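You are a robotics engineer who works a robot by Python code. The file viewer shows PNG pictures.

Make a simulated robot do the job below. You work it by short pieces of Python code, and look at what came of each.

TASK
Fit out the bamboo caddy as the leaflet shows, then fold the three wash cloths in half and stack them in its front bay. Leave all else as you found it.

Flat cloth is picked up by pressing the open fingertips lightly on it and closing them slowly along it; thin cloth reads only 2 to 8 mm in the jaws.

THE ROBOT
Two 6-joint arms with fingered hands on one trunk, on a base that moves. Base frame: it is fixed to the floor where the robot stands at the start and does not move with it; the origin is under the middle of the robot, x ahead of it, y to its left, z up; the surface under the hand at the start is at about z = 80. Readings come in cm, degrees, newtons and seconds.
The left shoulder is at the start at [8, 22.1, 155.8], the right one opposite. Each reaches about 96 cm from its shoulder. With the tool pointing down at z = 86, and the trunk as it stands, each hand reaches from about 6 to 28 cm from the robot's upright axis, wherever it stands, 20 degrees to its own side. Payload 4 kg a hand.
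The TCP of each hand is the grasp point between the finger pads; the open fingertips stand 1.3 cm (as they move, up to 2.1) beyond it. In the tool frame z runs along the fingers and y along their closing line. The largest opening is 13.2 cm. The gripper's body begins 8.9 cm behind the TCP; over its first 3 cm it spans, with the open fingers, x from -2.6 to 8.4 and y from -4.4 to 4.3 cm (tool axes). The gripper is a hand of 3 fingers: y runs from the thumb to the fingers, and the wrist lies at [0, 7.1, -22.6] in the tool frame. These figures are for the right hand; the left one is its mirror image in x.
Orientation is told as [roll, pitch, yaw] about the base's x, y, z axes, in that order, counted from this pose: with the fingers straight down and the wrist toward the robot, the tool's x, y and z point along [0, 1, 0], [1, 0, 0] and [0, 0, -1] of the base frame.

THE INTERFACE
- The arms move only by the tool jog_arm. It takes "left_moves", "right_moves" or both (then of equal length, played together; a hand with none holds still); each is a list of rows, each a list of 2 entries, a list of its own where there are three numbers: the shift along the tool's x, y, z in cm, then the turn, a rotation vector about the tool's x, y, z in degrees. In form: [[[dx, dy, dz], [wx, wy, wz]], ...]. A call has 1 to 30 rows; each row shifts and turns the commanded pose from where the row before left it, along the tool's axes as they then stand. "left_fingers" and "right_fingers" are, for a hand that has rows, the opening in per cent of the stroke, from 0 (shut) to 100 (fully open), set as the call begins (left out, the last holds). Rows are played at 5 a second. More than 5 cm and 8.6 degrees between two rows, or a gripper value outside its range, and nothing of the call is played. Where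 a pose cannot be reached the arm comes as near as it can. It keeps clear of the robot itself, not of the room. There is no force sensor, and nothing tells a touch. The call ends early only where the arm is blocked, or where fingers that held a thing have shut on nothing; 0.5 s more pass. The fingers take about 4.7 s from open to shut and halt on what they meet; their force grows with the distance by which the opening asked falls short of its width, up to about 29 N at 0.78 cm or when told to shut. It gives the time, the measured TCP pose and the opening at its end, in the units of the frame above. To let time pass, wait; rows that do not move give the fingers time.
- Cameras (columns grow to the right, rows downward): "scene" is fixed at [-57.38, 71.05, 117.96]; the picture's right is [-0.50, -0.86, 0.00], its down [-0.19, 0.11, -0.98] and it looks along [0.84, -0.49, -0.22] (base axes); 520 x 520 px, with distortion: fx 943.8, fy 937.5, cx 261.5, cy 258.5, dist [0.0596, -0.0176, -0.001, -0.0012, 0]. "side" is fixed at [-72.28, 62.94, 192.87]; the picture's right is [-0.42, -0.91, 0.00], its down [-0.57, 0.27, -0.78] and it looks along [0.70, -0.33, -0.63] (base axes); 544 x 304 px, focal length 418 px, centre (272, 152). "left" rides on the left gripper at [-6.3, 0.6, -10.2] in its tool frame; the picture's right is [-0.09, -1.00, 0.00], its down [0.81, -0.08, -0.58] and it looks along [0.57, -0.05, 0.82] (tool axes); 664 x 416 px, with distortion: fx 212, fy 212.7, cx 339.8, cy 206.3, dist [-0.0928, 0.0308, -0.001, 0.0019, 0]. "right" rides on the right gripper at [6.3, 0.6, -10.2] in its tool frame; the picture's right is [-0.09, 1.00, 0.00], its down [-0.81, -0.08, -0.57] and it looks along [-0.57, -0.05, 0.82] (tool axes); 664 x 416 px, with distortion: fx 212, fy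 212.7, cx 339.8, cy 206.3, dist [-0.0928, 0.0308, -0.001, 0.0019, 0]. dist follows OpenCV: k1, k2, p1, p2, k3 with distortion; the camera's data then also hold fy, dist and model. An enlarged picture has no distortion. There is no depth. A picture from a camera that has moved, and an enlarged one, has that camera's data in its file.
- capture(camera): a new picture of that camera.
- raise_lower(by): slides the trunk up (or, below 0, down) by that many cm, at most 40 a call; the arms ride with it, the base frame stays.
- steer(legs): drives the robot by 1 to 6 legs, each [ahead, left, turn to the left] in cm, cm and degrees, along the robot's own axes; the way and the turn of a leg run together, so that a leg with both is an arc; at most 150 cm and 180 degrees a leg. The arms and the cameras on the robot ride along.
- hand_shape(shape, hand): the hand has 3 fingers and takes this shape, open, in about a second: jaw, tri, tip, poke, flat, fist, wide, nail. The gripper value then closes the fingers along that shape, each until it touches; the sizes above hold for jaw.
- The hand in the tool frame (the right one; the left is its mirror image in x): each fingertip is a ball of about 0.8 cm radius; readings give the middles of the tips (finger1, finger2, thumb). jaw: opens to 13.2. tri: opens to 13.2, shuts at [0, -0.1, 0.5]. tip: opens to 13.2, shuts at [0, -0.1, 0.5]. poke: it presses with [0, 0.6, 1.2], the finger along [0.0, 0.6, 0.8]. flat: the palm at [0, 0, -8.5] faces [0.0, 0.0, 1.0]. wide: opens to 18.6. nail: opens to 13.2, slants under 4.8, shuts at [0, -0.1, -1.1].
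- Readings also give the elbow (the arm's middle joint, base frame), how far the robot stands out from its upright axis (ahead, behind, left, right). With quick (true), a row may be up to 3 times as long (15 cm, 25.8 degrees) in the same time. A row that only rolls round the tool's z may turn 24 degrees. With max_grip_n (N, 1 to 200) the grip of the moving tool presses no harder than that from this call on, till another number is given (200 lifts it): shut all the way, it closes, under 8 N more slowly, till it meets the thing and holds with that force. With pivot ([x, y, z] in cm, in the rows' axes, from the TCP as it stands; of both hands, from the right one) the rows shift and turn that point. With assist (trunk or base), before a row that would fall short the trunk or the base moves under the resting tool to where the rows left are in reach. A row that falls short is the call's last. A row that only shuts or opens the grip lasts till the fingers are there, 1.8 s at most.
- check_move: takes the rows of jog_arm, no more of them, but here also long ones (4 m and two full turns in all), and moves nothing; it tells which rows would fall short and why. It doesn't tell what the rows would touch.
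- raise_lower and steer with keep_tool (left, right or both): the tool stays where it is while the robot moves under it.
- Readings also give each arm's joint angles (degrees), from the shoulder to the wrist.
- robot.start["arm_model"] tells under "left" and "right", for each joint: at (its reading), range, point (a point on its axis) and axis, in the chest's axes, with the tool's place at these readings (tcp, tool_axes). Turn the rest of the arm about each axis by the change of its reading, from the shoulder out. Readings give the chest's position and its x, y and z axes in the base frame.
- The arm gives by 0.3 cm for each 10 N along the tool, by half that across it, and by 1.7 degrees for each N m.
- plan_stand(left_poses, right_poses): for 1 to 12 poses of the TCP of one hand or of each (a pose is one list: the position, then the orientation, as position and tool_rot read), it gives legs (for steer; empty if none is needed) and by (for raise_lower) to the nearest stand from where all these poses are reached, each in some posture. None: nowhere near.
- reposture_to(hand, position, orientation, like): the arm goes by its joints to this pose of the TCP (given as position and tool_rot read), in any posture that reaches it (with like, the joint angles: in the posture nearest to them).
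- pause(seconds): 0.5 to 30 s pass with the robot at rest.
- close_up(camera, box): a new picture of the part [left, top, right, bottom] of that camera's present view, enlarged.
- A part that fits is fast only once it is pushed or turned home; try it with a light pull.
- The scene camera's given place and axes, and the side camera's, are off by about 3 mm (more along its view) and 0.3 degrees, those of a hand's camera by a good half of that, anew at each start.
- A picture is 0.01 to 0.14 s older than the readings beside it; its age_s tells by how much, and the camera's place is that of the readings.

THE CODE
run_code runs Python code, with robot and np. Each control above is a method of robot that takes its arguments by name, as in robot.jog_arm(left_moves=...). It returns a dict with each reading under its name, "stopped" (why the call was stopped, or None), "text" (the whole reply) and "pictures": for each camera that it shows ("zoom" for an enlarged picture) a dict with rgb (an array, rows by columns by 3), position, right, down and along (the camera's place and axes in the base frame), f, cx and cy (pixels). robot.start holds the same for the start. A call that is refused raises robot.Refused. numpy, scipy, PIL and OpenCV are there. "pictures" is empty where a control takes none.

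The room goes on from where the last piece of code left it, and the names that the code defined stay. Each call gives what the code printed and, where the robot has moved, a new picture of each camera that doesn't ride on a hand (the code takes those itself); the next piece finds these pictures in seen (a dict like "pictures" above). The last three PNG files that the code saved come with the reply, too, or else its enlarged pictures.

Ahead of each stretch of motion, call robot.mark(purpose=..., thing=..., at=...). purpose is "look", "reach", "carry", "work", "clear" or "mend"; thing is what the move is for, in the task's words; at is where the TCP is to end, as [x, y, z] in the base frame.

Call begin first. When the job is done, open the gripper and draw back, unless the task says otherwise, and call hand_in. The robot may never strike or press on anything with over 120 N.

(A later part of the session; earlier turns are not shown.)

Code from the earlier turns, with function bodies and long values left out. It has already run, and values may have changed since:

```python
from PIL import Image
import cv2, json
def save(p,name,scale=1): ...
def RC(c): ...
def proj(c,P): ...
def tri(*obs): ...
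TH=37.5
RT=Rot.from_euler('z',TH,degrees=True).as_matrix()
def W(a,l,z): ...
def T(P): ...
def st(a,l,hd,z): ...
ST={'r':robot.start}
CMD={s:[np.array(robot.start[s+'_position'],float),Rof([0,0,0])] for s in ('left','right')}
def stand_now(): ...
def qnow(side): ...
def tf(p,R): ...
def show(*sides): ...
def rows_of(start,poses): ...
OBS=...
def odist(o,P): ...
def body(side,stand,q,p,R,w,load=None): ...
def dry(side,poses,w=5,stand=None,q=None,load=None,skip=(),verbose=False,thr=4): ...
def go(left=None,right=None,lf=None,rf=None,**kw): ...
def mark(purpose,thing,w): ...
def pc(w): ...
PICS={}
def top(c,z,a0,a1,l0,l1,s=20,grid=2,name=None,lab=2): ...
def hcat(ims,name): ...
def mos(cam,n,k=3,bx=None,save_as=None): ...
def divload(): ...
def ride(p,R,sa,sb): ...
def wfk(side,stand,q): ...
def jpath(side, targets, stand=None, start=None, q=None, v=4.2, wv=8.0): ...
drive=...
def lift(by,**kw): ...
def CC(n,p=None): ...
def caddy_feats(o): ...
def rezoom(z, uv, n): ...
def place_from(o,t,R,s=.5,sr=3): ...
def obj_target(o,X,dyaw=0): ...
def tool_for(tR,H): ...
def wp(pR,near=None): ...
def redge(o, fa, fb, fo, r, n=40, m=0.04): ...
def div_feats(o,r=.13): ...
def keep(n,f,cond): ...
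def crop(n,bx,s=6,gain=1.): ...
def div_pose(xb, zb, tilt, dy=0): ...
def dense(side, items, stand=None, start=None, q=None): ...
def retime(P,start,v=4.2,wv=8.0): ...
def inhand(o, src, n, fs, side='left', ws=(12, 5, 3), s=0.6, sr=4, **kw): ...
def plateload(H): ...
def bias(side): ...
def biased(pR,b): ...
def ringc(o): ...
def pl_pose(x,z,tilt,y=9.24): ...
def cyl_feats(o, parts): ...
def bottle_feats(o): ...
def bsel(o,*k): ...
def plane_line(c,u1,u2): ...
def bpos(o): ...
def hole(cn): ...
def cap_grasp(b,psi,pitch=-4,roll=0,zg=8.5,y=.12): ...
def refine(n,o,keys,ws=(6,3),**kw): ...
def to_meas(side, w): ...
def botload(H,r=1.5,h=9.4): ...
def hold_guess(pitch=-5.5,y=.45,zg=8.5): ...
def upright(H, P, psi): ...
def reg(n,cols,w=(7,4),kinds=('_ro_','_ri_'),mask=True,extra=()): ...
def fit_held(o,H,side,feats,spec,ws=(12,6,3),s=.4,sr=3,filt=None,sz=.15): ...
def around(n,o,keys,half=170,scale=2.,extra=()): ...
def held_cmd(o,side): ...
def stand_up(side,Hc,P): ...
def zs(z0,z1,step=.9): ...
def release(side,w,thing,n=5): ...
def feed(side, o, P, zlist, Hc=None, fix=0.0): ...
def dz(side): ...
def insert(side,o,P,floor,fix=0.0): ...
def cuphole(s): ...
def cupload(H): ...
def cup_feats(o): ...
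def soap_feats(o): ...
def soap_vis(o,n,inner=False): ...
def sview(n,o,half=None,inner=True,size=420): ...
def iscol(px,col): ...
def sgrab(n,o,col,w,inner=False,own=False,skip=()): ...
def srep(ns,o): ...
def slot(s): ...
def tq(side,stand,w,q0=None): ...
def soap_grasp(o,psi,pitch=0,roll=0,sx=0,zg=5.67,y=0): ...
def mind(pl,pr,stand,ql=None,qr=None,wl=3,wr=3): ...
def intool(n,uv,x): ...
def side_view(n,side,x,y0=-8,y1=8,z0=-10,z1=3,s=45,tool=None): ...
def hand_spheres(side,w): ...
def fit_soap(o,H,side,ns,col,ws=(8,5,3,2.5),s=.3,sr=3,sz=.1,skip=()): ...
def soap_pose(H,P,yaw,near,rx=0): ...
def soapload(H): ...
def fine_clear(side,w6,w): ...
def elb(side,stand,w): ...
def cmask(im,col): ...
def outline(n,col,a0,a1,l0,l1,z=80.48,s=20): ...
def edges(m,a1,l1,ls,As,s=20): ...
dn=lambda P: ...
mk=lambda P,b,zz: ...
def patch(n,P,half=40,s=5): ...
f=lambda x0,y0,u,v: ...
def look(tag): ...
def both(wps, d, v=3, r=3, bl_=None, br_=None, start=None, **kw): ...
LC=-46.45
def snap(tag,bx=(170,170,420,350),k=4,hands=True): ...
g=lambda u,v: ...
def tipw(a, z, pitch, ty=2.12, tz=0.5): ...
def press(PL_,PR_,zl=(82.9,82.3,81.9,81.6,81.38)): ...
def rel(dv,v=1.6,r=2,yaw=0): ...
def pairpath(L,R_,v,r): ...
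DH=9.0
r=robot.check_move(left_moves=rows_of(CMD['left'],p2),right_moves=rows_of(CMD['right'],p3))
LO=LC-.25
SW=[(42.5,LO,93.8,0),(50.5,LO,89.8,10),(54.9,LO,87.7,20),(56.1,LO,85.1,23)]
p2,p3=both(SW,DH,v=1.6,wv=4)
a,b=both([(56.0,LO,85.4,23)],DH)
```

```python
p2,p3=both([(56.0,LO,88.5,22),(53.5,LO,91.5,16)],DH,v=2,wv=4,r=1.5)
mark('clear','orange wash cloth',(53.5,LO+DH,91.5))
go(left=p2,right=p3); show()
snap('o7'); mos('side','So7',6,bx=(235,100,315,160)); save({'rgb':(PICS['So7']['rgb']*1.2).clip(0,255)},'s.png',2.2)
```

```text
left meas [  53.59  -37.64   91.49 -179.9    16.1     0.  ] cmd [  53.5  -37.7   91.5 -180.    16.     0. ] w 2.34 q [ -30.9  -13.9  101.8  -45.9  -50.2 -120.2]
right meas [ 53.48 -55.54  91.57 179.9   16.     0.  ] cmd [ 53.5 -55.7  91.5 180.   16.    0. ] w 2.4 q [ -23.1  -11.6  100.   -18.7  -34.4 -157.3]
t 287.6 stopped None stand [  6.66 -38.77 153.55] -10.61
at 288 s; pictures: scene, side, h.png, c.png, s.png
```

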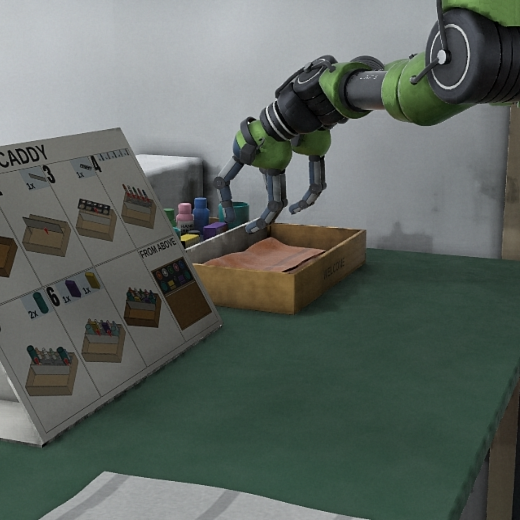

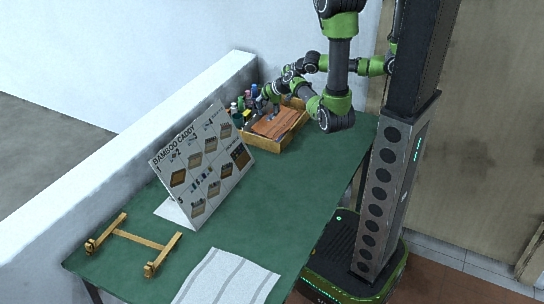

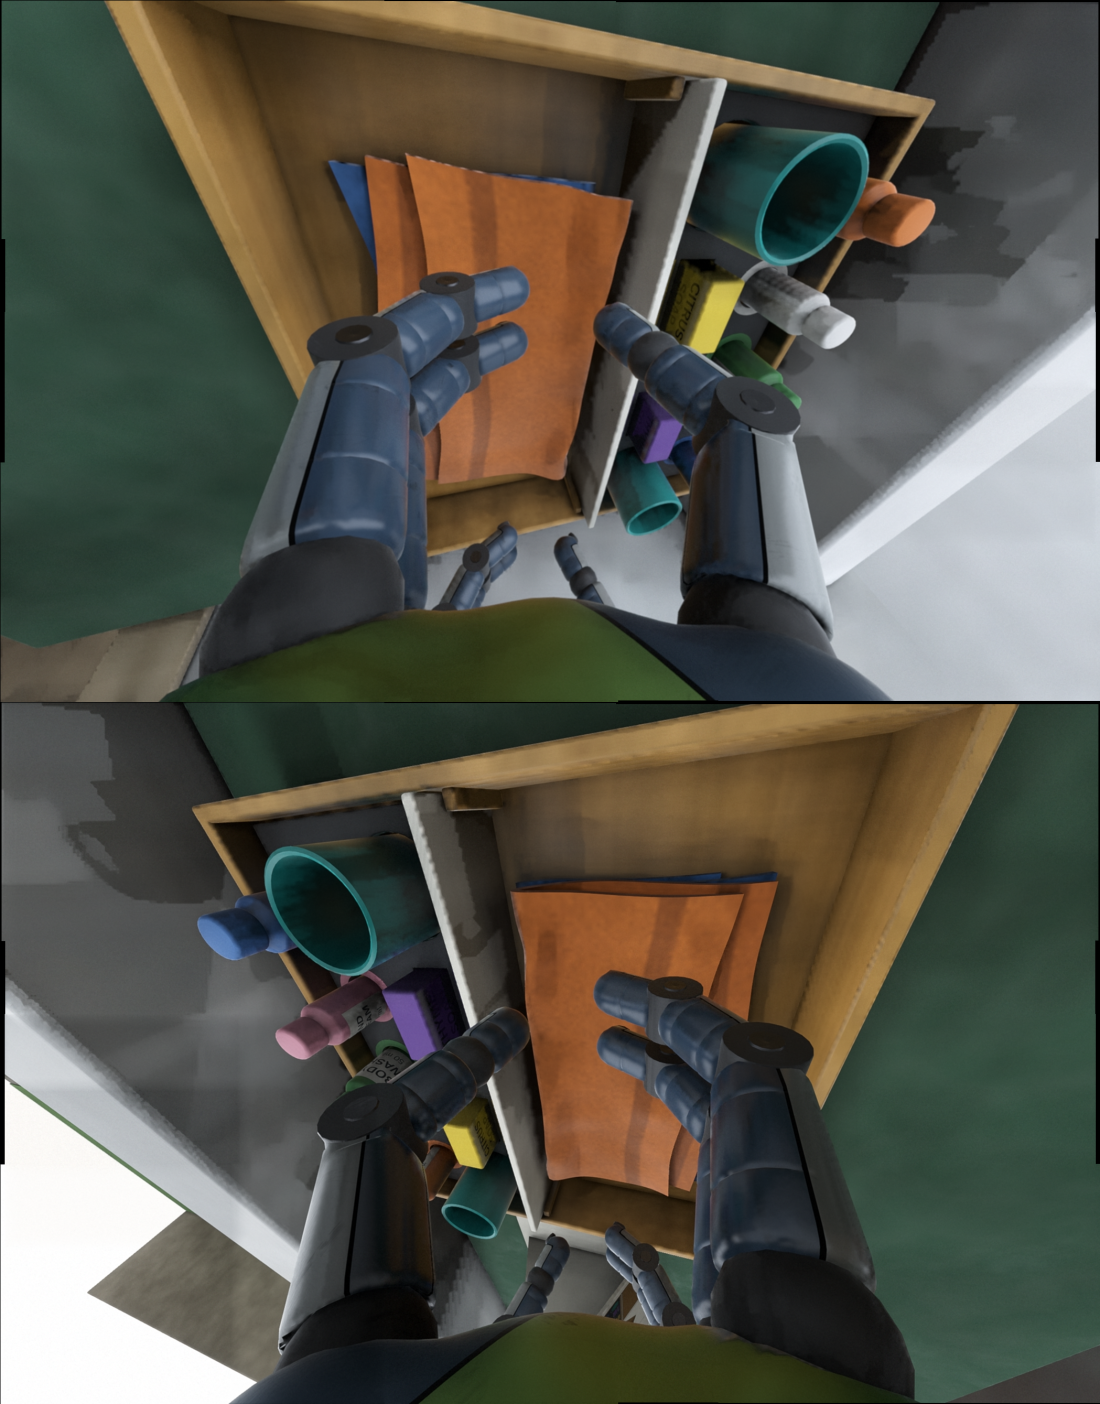

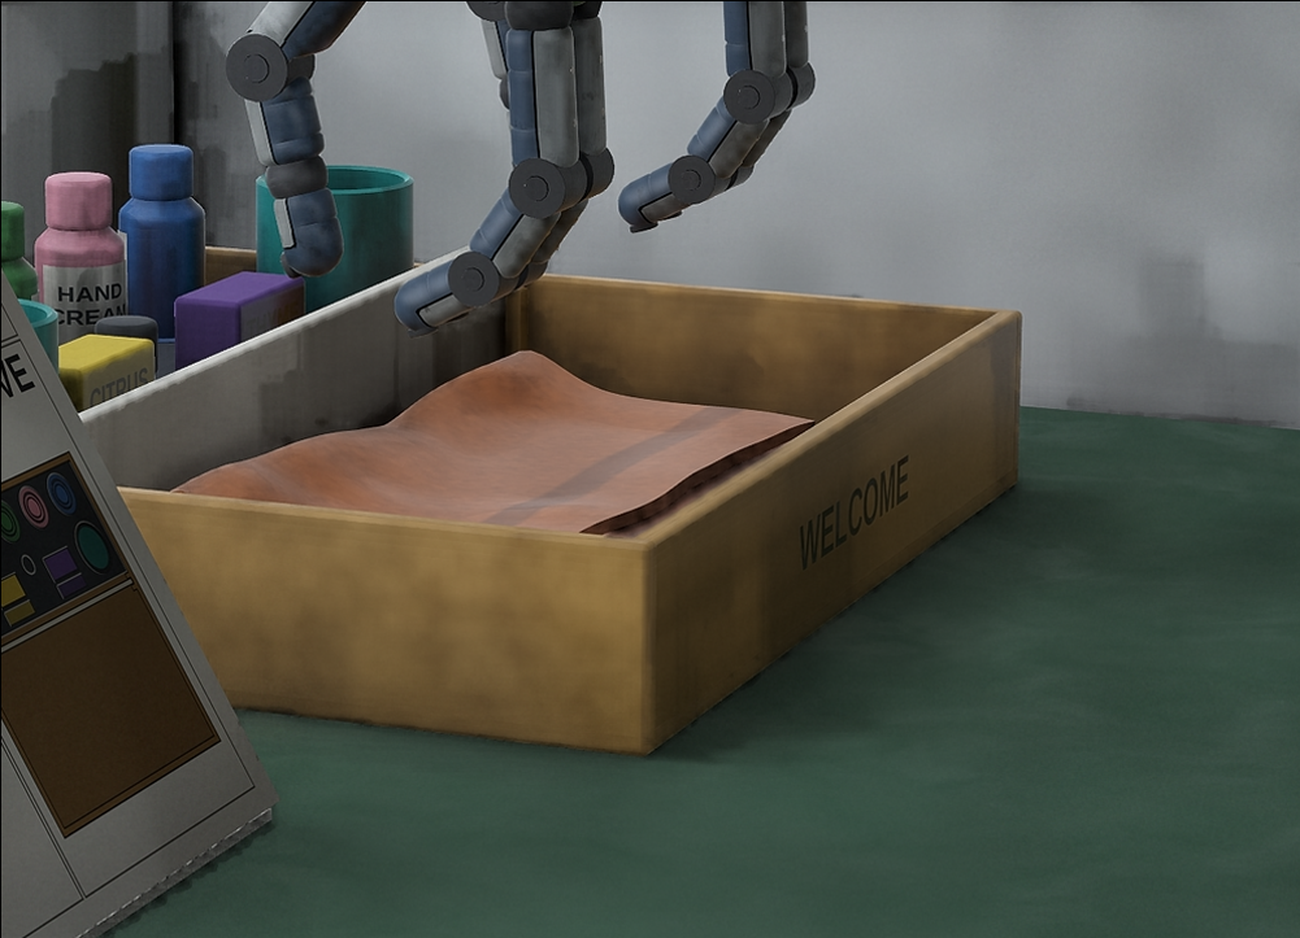

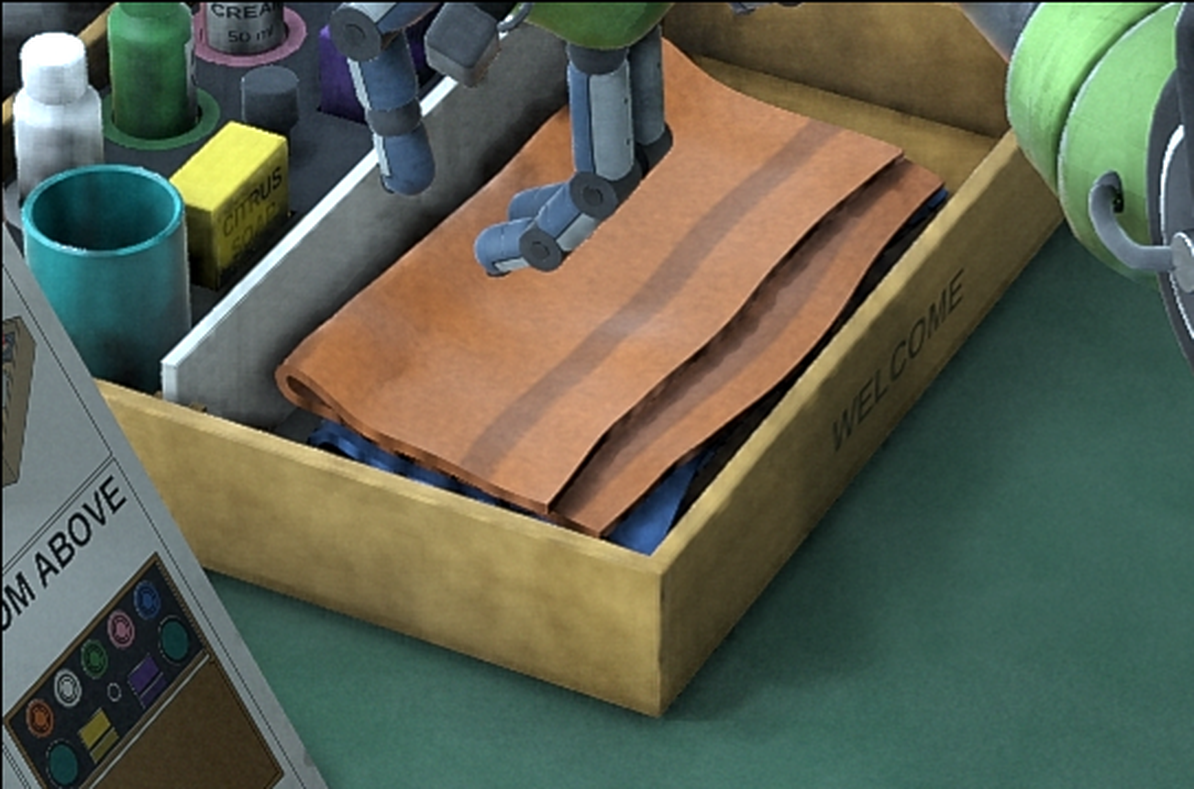

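```python
cl=CC('Lo7'); cr=CC('Ro7'); cs=CC('So7'); k=2098/1100; ks=1/2.2
for nm,cam,uh,us in (('topL',cl,(405,153),(548,503)),('botL',cl,(365,155),(600,528)),('topR',cr,(744,893-702),(903,150)),('botR',cr,(778,881-702),(943,180)),('foldL',cl,(632,199),(276,377))):
    P,e=tri((cam,np.array(uh)*k),(cs,np.array(us)*ks)); print(nm,T(P),e)
P,e=tri((cr,np.array([512,892-702])*k),(CC('Co7'),np.array([522,351])*PICS['Co7']['rgb'].shape[1]/1300)); print('foldR',T(P),e)
Image.fromarray(top(cs,83.1,41,61,-62,-30,s=36,grid=1)).save('t.png')
mos('side','S7',3); save(PICS['S7'],'s.png',.85)
```

```text
topL [ 48.35 -33.32  83.24] [0.01 0.01]
botL [ 46.61 -33.61  82.62] [0.05 0.05]
topR [ 47.03 -58.19  82.85] [0.03 0.03]
botR [ 45.52 -58.45  81.87] [0.03 0.03]
foldL [ 59.38 -34.64  83.83] [0.03 0.03]
foldR [ 57.87 -59.07  84.3 ] [0.18 0.18]
at 288 s; pictures: t.png, s.png
```

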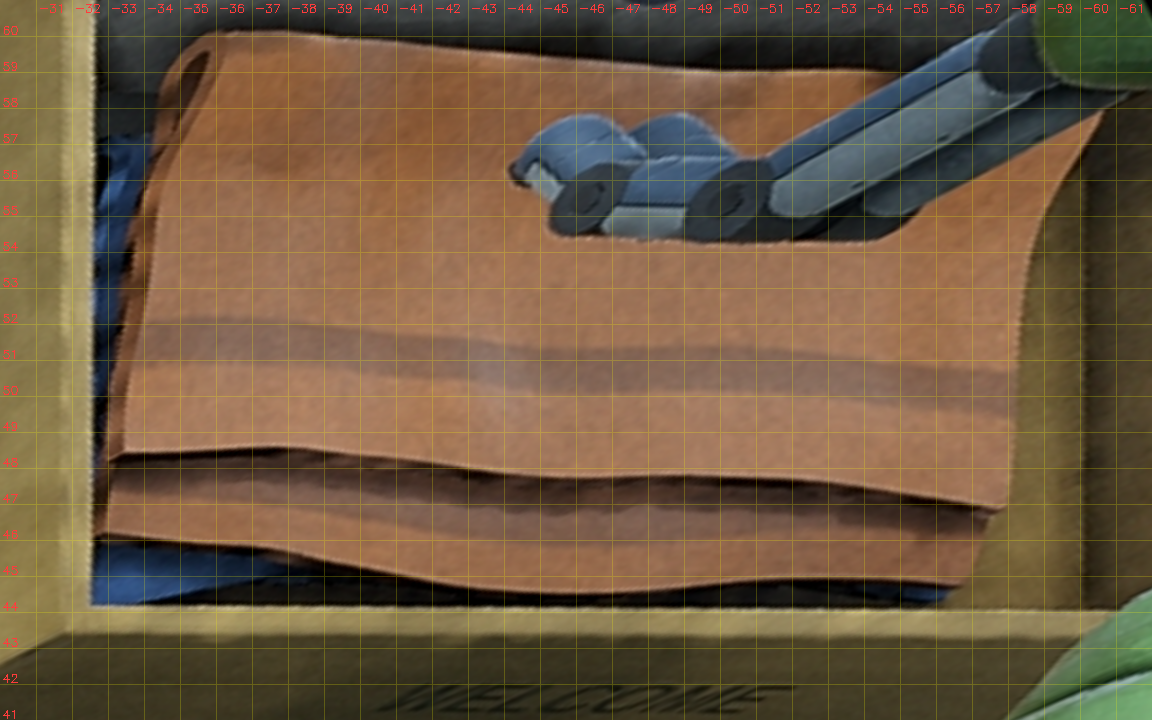

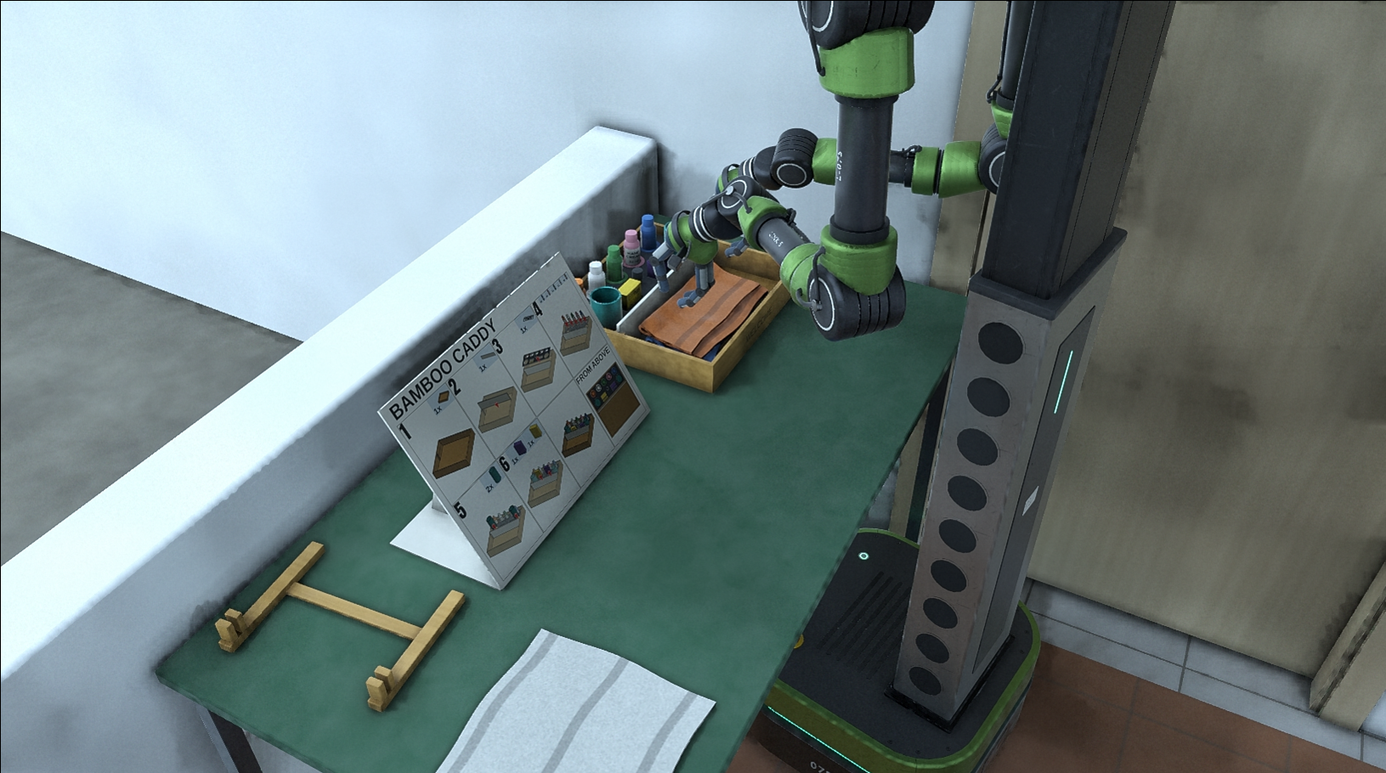

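```python
cand=[]
for n,c in PICS.items():
    if c['cam'] not in ('left','right'): continue
    cc=CC(n); Hh,Ww=cc['rgb'].shape[:2]; out=[]
    for P in ((-45,37,0),(-55,60,0),(-20,65,0),(-45,0,0),(13,51,20),(-45,50,40)):
        X=W(*P); uv=proj(cc,X); ok=np.isfinite(uv).all() and 0<uv[0]<Ww and 0<uv[1]<Hh and (X-cc['position'])@cc['along']>0; out.append(int(ok))
    if sum(out[:4])>=3: cand.append((n,out,T(cc['position']).round(0).tolist()))
for c_ in cand: print(c_)
```

```text
('L12', [1, 1, 1, 1, 1, 1], [72.0, -47.0, 104.0])
('L13', [1, 1, 1, 1, 1, 1], [73.0, -47.0, 100.0])
('L14', [1, 1, 1, 1, 1, 1], [72.0, -47.0, 98.0])
('L15', [1, 1, 1, 1, 1, 1], [73.0, -47.0, 97.0])
('L16', [1, 1, 1, 1, 1, 0], [79.0, -17.0, 106.0])
('L17', [1, 1, 1, 1, 1, 0], [79.0, -18.0, 99.0])
('L20', [1, 1, 1, 1, 1, 1], [48.0, -13.0, 106.0])
('L23', [1, 1, 1, 1, 1, 0], [80.0, 7.0, 105.0])
('L26', [1, 1, 1, 1, 1, 1], [40.0, -40.0, 106.0])
('L27', [1, 1, 0, 1, 0, 0], [78.0, -34.0, 105.0])
('R29', [1, 1, 1, 1, 1, 1], [23.0, -49.0, 108.0])
('R30', [1, 1, 1, 1, 1, 1], [23.0, -49.0, 108.0])
('R31', [1, 1, 1, 1, 1, 1], [26.0, -36.0, 94.0])
('R32', [1, 1, 1, 1, 1, 1], [26.0, -36.0, 92.0])
('R33', [1, 1, 1, 1, 1, 1], [26.0, -36.0, 92.0])
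('Rb1', [1, 1, 1, 1, 1, 1], [26.0, -36.0, 92.0])
('Rb2', [1, 1, 1, 1, 1, 1], [26.0, -36.0, 92.0])
('Rb3', [1, 1, 1, 1, 1, 1], [27.0, -36.0, 105.0])
('Rb4', [1, 1, 1, 1, 1, 1], [53.0, -62.0, 94.0])
('Rb5', [1, 1, 1, 1, 1, 1], [53.0, -61.0, 94.0])
('Rb6', [1, 1, 1, 0, 1, 0], [52.0, -61.0, 98.0])
('Rb7', [1, 1, 1, 1, 1, 1], [50.0, -61.0, 93.0])
('Rb8', [1, 1, 1, 1, 1, 1], [51.0, -61.0, 93.0])
('Rb9', [1, 1, 1, 1, 1, 1], [38.0, -60.0, 101.0])
('Ro1', [1, 1, 1, 1, 1, 1], [25.0, -6.0, 94.0])
('Ro2', [1, 1, 1, 1, 1, 1], [24.0, -7.0, 92.0])
('Ro3', [1, 1, 1, 1, 1, 1], [25.0, -7.0, 95.0])
('Ro4', [1, 1, 1, 1, 1, 1], [35.0, -22.0, 106.0])
('Ro5', [1, 1, 1, 0, 1, 0], [52.0, -62.0, 94.0])
('Ro6', [1, 1, 1, 0, 1, 0], [52.0, -62.0, 95.0])
('Ro7', [1, 1, 1, 1, 1, 1], [50.0, -62.0, 101.0])
at 288 s; pictures: none, as the robot has not moved
```

```python
ims=[top(CC(n),0,-110,30,-80,130,s=3.2,grid=20) for n in ('R30','L26','L12','R22')]
Image.fromarray(np.vstack([np.hstack(ims[:2]),np.hstack(ims[2:])])).save('t.png')
def pano(n,h0=60,h1=260,e0=-70,e1=15,s=6):
    c=CC(n); Hd,E=np.meshgrid(np.radians(np.arange(h1,h0,-1/s)),np.radians(np.arange(e1,e0,-1/s))); d=np.stack([np.cos(E)*np.cos(Hd),np.cos(E)*np.sin(Hd),np.sin(E)],-1)@RT.T
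    uv=np.nan_to_num(proj(c,c['position']+100*d),nan=-10).clip(-1e4,1e4).astype('float32'); uv[(d@c['along'])<.1]=-10
    return (cv2.remap(np.array(c['rgb']).astype('uint8'),uv[...,0],uv[...,1],cv2.INTER_LINEAR)*1.3).clip(0,255).astype('uint8')
Image.fromarray(np.vstack([pano('R30'),pano('L26')])).save('p.png')
```

```text
at 288 s; pictures: t.png, p.png
```

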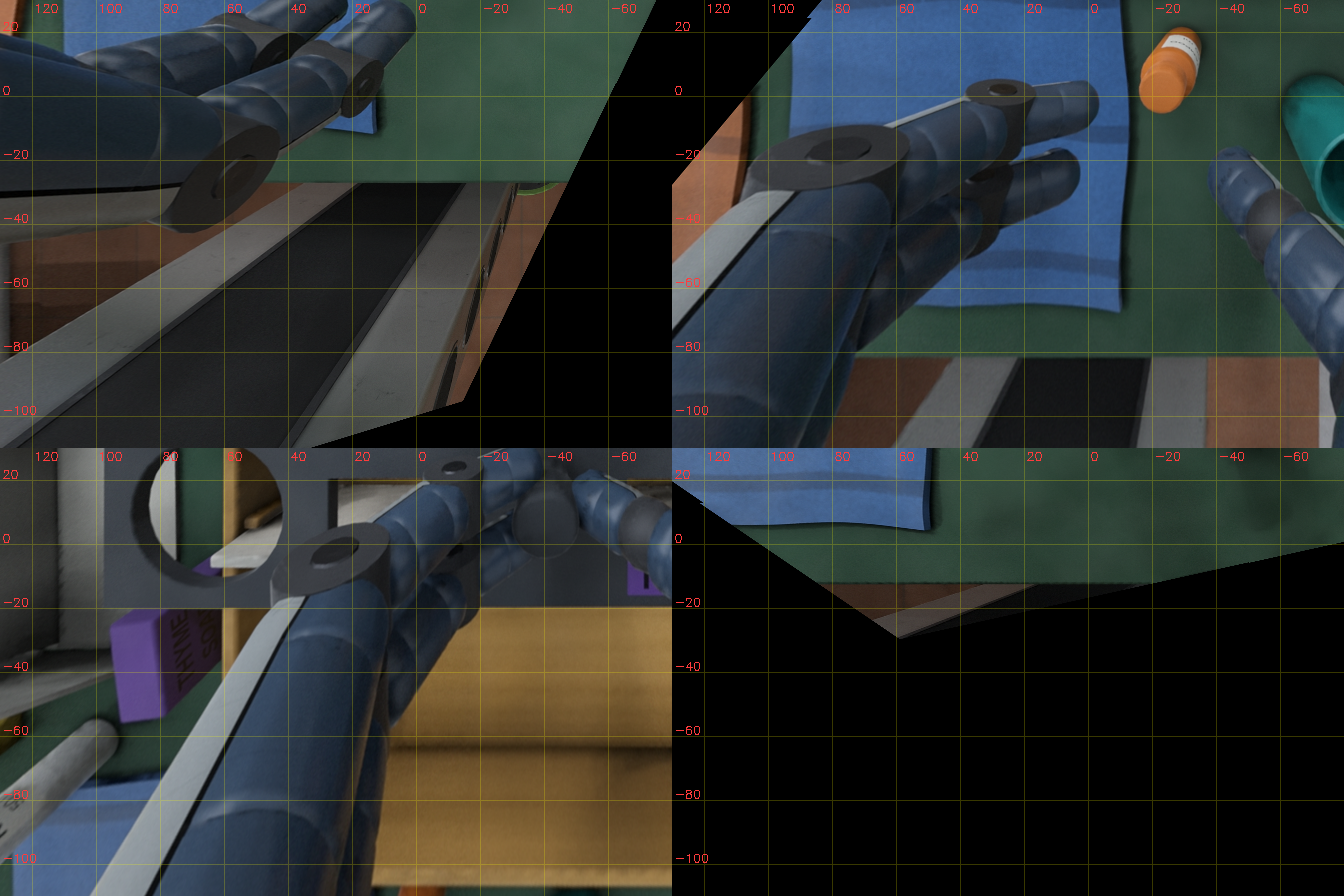

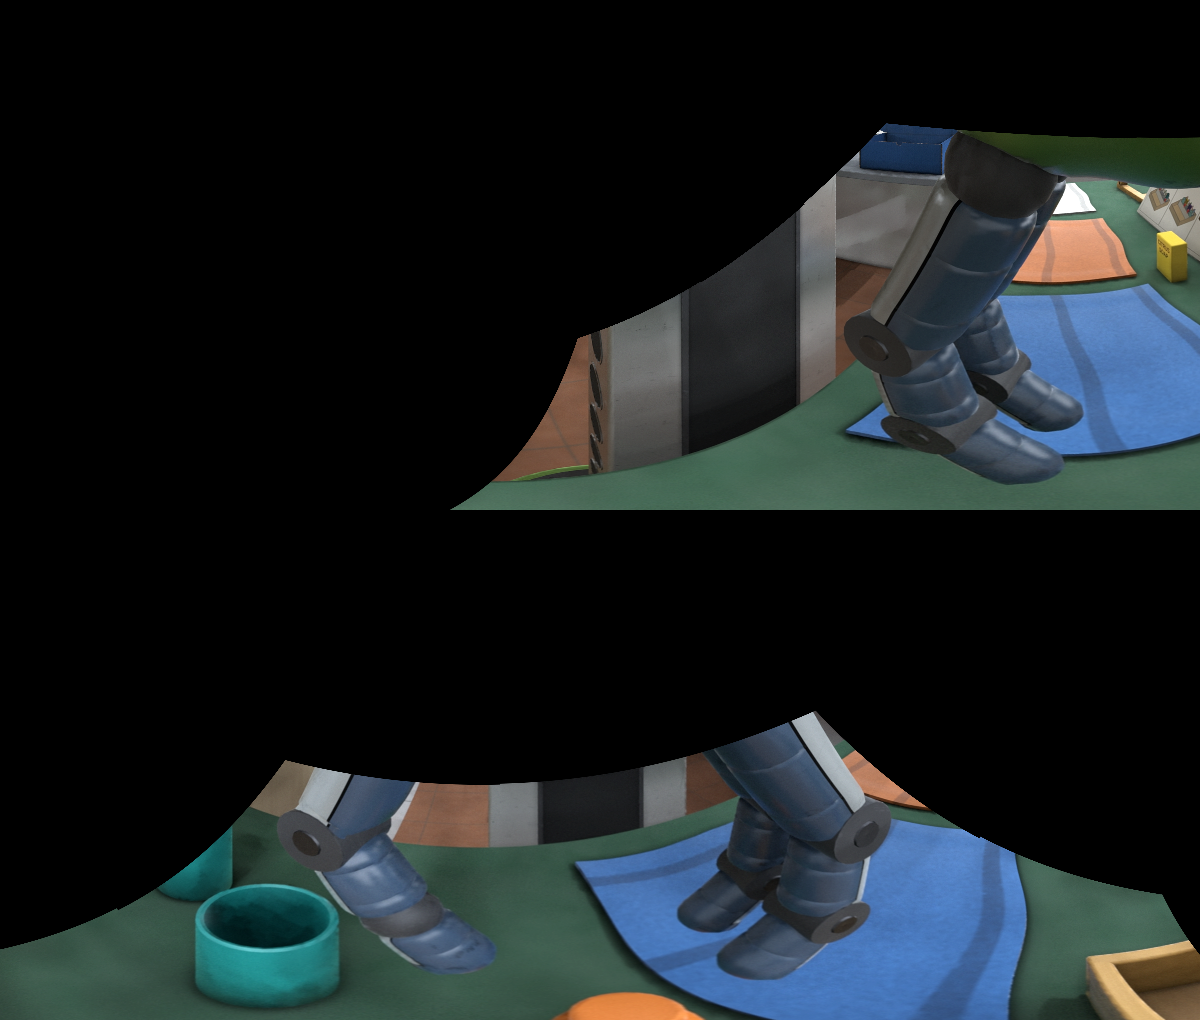

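```python
ims=[top(CC(n),0,-110,30,-80,130,s=2.2,grid=20) for n in ('Lo1','Lo3','Ro1','Ro4','L0','R0','Rb3','Lb3','S0')]
Image.fromarray(np.vstack([np.hstack(ims[:3]),np.hstack(ims[3:6]),np.hstack(ims[6:])])).save('t.png')
for n in PICS:
    c=CC(n); Hh,Ww=c['rgb'].shape[:2]; uv=proj(c,np.array([W(14,50,80.4),W(40,50,80.4),W(14,25,80.4),W(40,25,80.4)]))
    if np.isfinite(uv).all() and (uv>0).all() and (uv<[Ww,Hh]).all() and (W(27,37,80)-c['position'])@c['along']>0: print(n,round(np.linalg.norm(W(27,37,80)-c['position'])),end='; ')
```

```text
R29 90; R30 90; R31 74; Rb3 77; Rb9 99; Ro1 46; Ro2 46; Ro3 47; Ro4 64;
at 288 s; pictures: t.png
```

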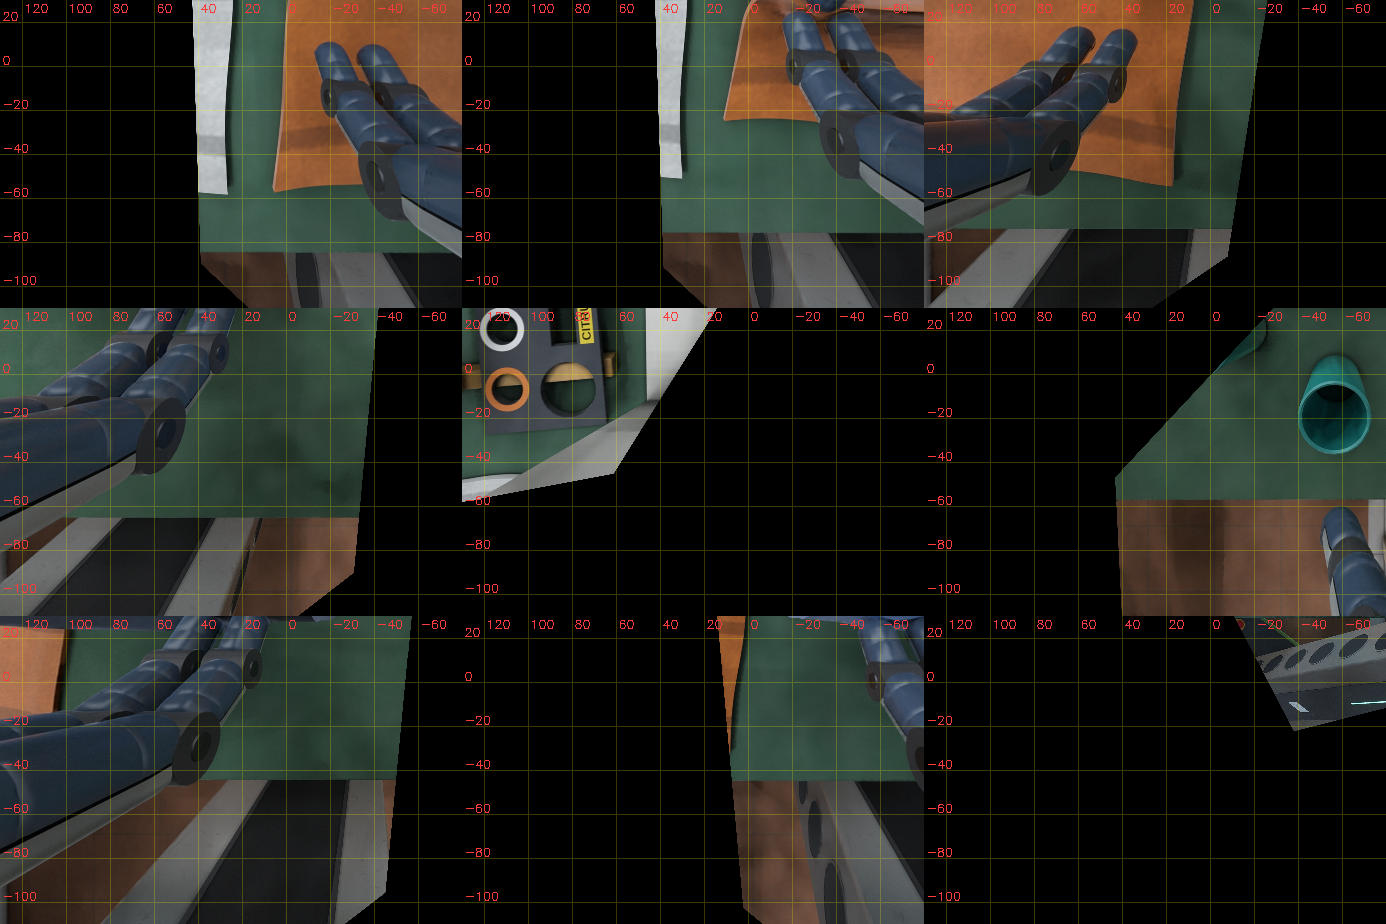

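```python
Image.fromarray(np.hstack([top(CC('S7'),80.44,10,44,22,54,s=20),top(CC('Ro3'),80.44,10,44,22,54,s=20)])).save('t.png')
PLw=np.array([26.5,46.7,81.7,-180,-1,0]); PRw=np.array([26.7,28.7,81.7,180,-1,0])
for S_ in [(-27,37,-10.6,153.55),(-27,40,-10.6,153.55),(-25,36,0,153.55),(-25,38,0,153.55)]:
    s1=st(*S_); print(S_,elb('left',s1,PLw),elb('left',s1,PLw+[0,0,13,0,0,0]),elb('right',s1,PRw),elb('right',s1,PRw+[0,0,13,0,0,0]))
s0=stand_now()
for tgt in ((-25,37,0),):
    S0_=np.r_[T([s0[0],s0[1],0])[:2],s0[2]-TH]; best={}
    for f in np.linspace(0,1,41):
        x=S0_+(np.array(tgt)-S0_)*f; x[:2]+=4*f*(1-f)*1.9*np.array([.92,.39]); s=st(*x,153.55)
        for side in ('left','right'):
            p,R=ride(*CMD[side],s0,s); P,rad=body(side,s,qnow(side),p,R,2.4)
            for kk,o in OBS.items():
                d=(odist(o,P)-rad).min()
                if d<best.get(kk,(99,))[0]: best[kk]=(round(float(d),1),side,round(f,2))
    print({k_:v for k_,v in best.items() if v[0]<8}, tf(*ride(*CMD['left'],s0,s)),tf(*ride(*CMD['right'],s0,s)))
```

```text
(-27, 37, -10.6, 153.55) [  -6.    0.   76.  -16.  -40. -154.] e0.0 lmin41 [  -6.   -3.  101.  -12.  -61. -161.] e0.0 lmin41 [ -30.   17.   55.  -21.  -36. -148.] e0.0 lmin8 [ -30.   12.   84.  -14.  -59. -158.] e0.0 lmin8
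(-27, 40, -10.6, 153.55) [ -11.    2.   74.  -20.  -41. -148.] e0.0 lmin41 [ -11.   -1.  100.  -15.  -62. -156.] e0.0 lmin41 [ -26.   15.   57.  -17.  -36. -154.] e0.0 lmin11 [ -26.   10.   86.  -11.  -59. -162.] e0.0 lmin11
(-25, 36, 0, 153.55) [ -17.    4.   72.  -17.  -39. -153.] e0.0 lmin41 [ -17.    0.   98.  -12.  -61. -161.] e0.0 lmin41 [ -22.    6.   69.  -21.  -40. -146.] e0.0 lmin8 [ -22.    2.   96.  -15.  -62. -155.] e0.0 lmin8
(-25, 38, 0, 153.55) [ -20.    5.   71.  -19.  -40. -149.] e0.0 lmin41 [ -20.    1.   97.  -14.  -62. -157.] e0.0 lmin41 [ -19.    5.   71.  -19.  -40. -150.] e0.0 lmin10 [ -19.    1.   97.  -14.  -62. -158.] e0.0 lmin10
{'leaflet': (3.2, 'left', np.float64(0.2)), 'cadF': (3.8, 'right', np.float64(0.32)), 'cadL': (3.6, 'right', np.float64(0.32)), 'cadR': (6.9, 'right', np.float64(0.0)), 'divider': (5.2, 'left', np.float64(0.0)), 'cupR': (6.1, 'right', np.float64(0.0)), 'cupL': (6.3, 'left', np.float64(0.0))} [  20.84   46.67   91.5  -169.39   16.      0.  ] [  24.16   28.98   91.5  -169.39   16.      0.  ]
at 288 s; pictures: t.png
```

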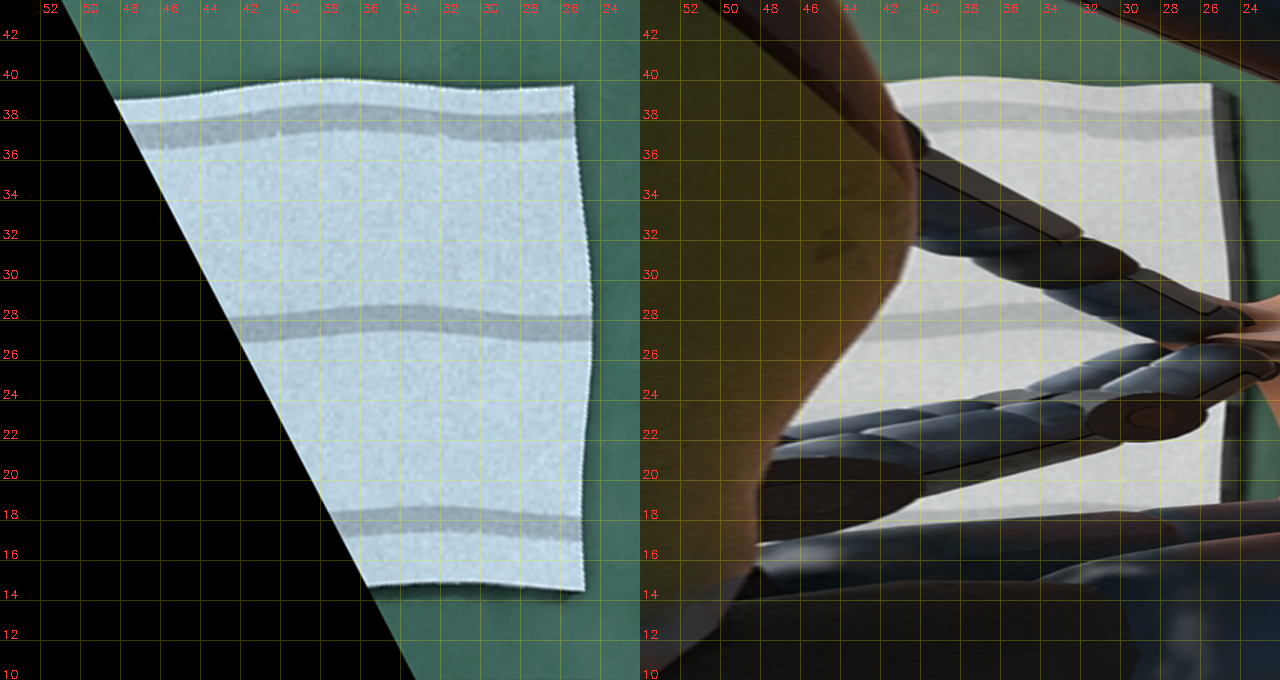

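```python
PLw=np.array([26.2,46.5,81.7,-180,-1,0]); PRw=np.array([26.7,28.5,81.7,180,-1,0])
mark('reach','white wash cloth',PLw)
r=drive(-27,38,-10.6); show()
if not r['stopped']:
    hv=np.array([0,0,2.3,0,0,0])
    pl,pr=pairpath([PLw+hv+[0,0,2,0,0,0],PLw+hv],[PRw+hv+[0,0,2,0,0,0],PRw+hv],3,2); print(len(pl),len(pr))
    dry('left',pl,w=3.4); dry('right',pr,w=3.4); md=mind(pl,pr,stand_now()); print(md)
    if min(md)>3:
        go(left=pl,right=pr,lf=pc(3.5),rf=pc(3.5)); show()
        mos('left','Lw1',3); mos('right','Rw1',3)
        Image.fromarray(np.vstack([cv2.resize(PICS[n]['rgb'].astype('uint8'),(1100,702),interpolation=cv2.INTER_AREA) for n in ('Lw1','Rw1')])).save('h.png')
        hcat([top(CC('Lw1'),80.44,11,42,38,53,s=28,grid=1),top(CC('Rw1'),80.44,11,42,22,37,s=28,grid=1)],'t.png')
```

```text
left meas [  19.48   39.55   91.44 -179.8    16.1    -0.1 ] cmd [  19.48   39.55   91.44 -179.8    16.1    -0.1 ] w 2.34 q [ -30.9  -13.9  101.8  -46.   -50.2 -120.1]
right meas [  19.46   21.62   91.5  -180.     16.      0.  ] cmd [  19.46   21.62   91.5  -180.     16.      0.  ] w 2.4 q [ -23.   -11.5   99.9  -18.7  -34.4 -157.4]
t 292.2 stopped None stand [-27.41  38.26 153.55] -10.46
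7 7
left n 7 ikerr 0.00 margin (18.5, 5, 5) maxdq 8 qend [  -8.    0.   80.  -17.  -44. -153.] {'table': (2.7, 6, 23)}
right n 7 ikerr 0.00 margin (14.8, 5, 0) maxdq 9 qend [ -28.   15.   62.  -17.  -40. -153.] {'table': (2.7, 6, 23)}
[6.9, 6.9, 6.9, 7.0, 7.0, 7.0, 7.0]
left meas [  26.16   46.59   83.97 -179.8    -0.9     0.1 ] cmd [  26.2   46.5   84.  -180.    -1.     0. ] w 3.39 q [  -8.7   -0.6   81.2  -17.3  -44.4 -152.2]
right meas [ 26.65  28.61  84.07 180.    -1.     0.1 ] cmd [ 26.7  28.5  84.  180.   -1.    0. ] w 3.39 q [ -27.8   13.8   63.5  -16.8  -40.8 -153.5]
t 294.2 stopped None stand [-27.37  38.4  153.56] -10.46
at 294 s; pictures: scene, side, h.png, t.png
```

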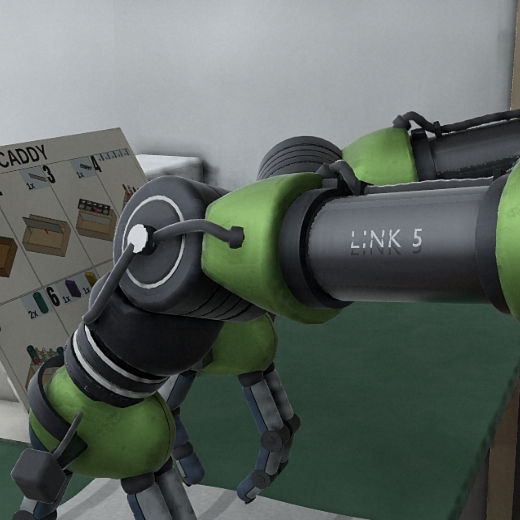

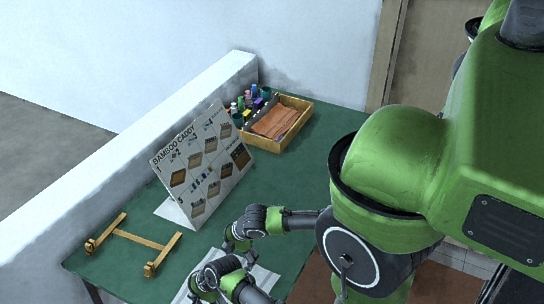

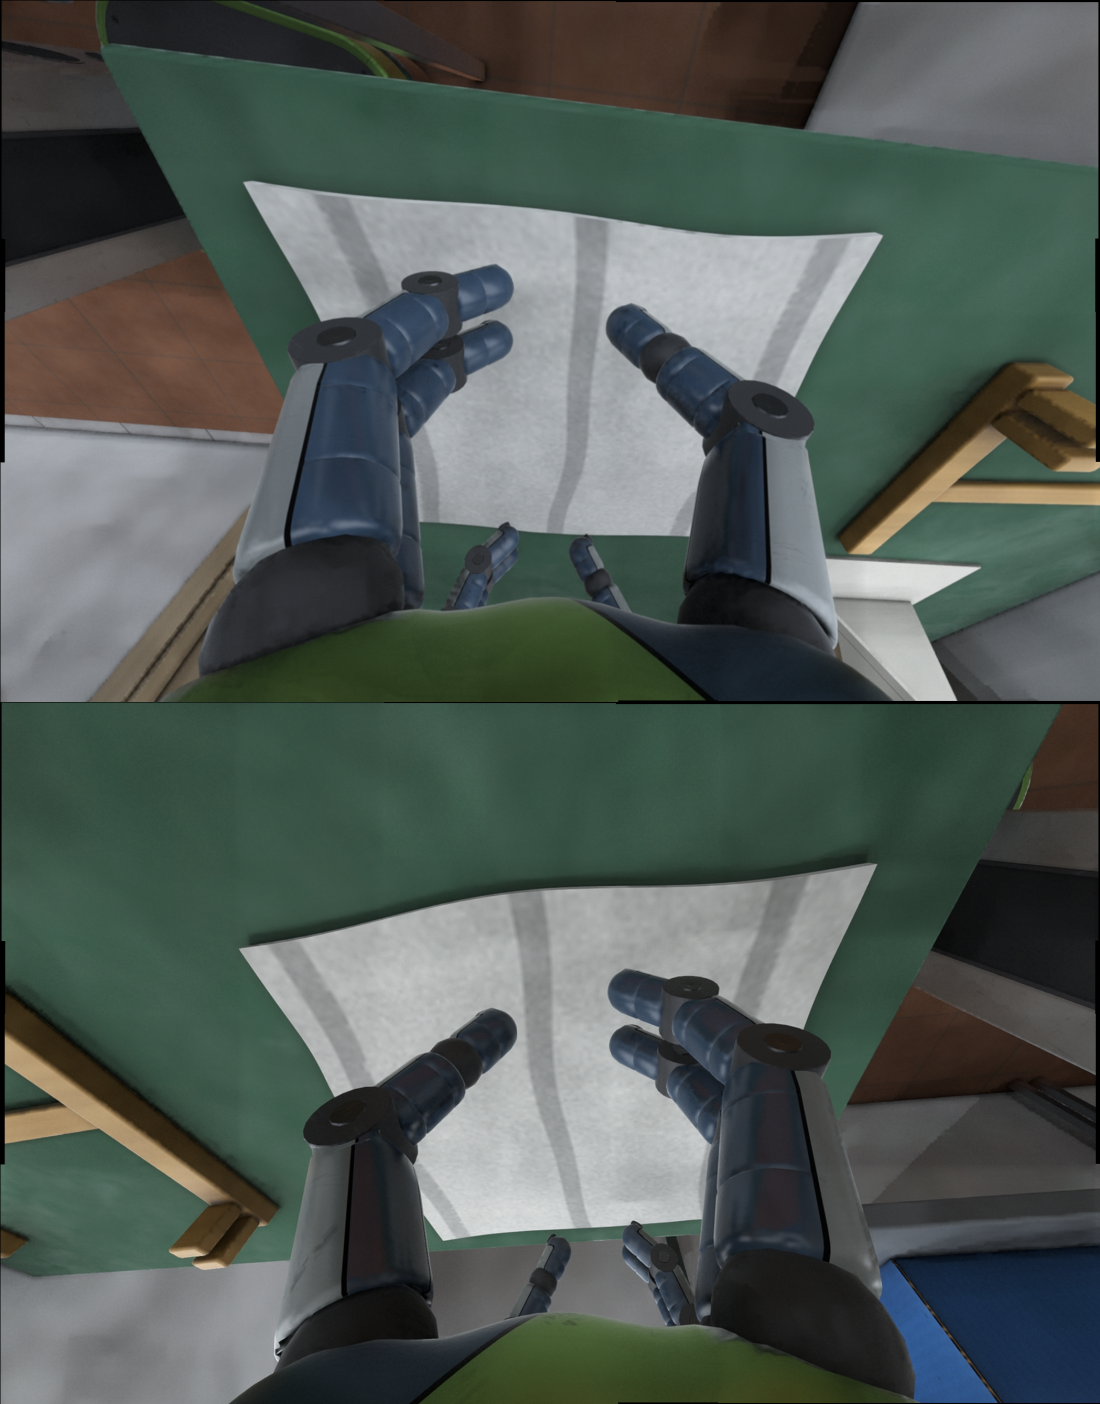

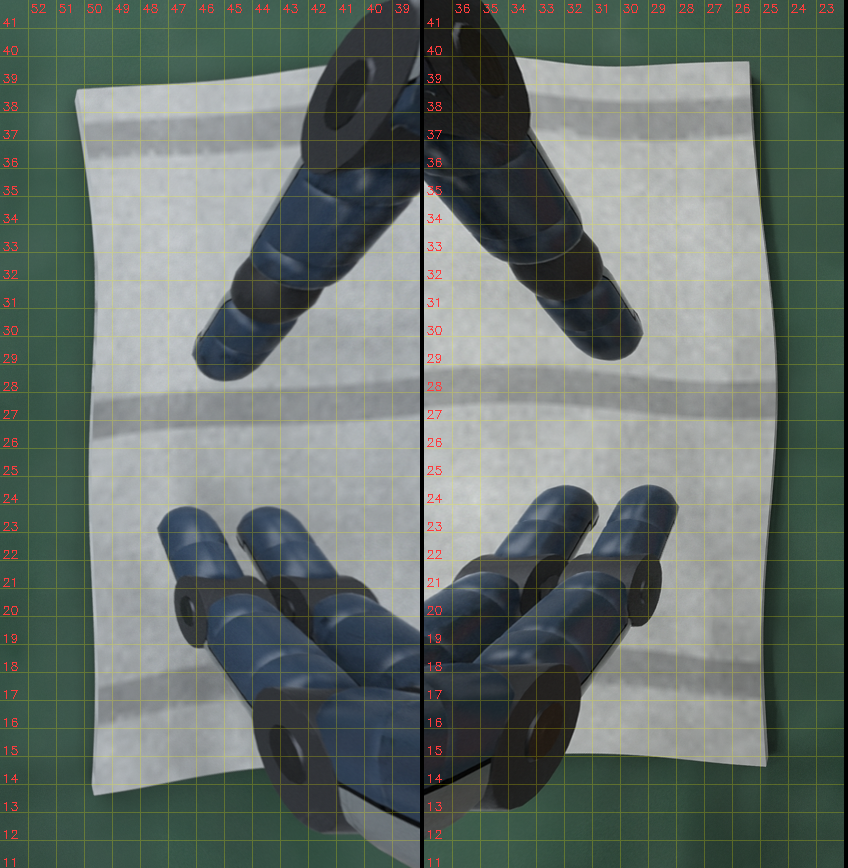

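```python
bl=np.r_[bias('left')[0]@RT,0,0,0]; br=np.r_[bias('right')[0]@RT,0,0,0]
PLw=np.array([26.35,46.3,81.7,-178.2,-1,0]); PRw=np.array([26.85,28.3,81.7,181.8,-1,0])
mark('work','white wash cloth',PLw)
press(PLw,PRw,zl=(83.4,82.6,82.0,81.6,81.36)); show()
go(left=[tuple(CMD['left'])]*11,right=[tuple(CMD['right'])]*11,lf=0,rf=0,max_grip_n=7.5); print(ST['r']['left_grip_width'],ST['r']['right_grip_width'],ST['r']['left_fingertips'],ST['r']['right_fingertips'])
go(left=[tuple(CMD['left'])],right=[tuple(CMD['right'])],lf=0,rf=0,max_grip_n=18); show(); print(ST['r']['left_fingertips'],ST['r']['right_fingertips'])
def hands(tag,bx=(600,250,1550,1150),s=.75):
    for it in range(3):
        try: mos('left','L'+tag,3); mos('right','R'+tag,3); break
        except AssertionError: print('moving')
    hcat([crop(n,bx,s,1.1) for n in ('L'+tag,'R'+tag)],'h.png')
hands('w2')
```

```text
give [np.float64(0.34), np.float64(0.27)]
left meas [  26.34   46.29   81.7  -178.3    -0.8     0.1 ] cmd [  26.39   46.21   81.39 -178.2    -1.      0.  ] w 3.46 q [  -9.3    1.3   75.   -20.5  -40.9 -147.2]
right meas [  26.94   28.31   81.63 -178.2    -0.9     0.1 ] cmd [  26.9    28.19   81.29 -178.2    -1.      0.  ] w 3.52 q [ -27.1   16.1   55.8  -16.5  -34.8 -154.8]
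t 295.9 stopped None stand [-27.54  38.44 153.58] -10.46
0.96 1.12 [[-1.22, 0.69, 0.53], [1.22, 1.11, 0.36], [0.03, -1.16, 0.22]] [[1.2, 1.34, 0.41], [-1.25, 0.78, 0.42], [0.02, -1.01, 0.17]]
left meas [  26.33   46.22   81.6  -178.2    -0.9     0.1 ] cmd [  26.39   46.21   81.39 -178.2    -1.      0.  ] w 0.83 q [  -9.3    1.4   74.8  -20.6  -41.  -147. ]
right meas [  26.83   28.28   81.5  -178.     -1.1     0.  ] cmd [  26.9    28.19   81.29 -178.2    -1.      0.  ] w 1.02 q [ -27.    16.    55.8  -16.   -34.8 -155.3]
t 300.4 stopped None stand [-27.5   38.4  153.56] -10.47
[[-1.21, 0.62, 0.42], [1.16, 0.8, 0.28], [-0.01, -1.06, 0.2]] [[1.19, 1.0, 0.35], [-1.25, 0.78, 0.42], [0.0, -0.88, 0.12]]
at 300 s; pictures: scene, side, h.png
```

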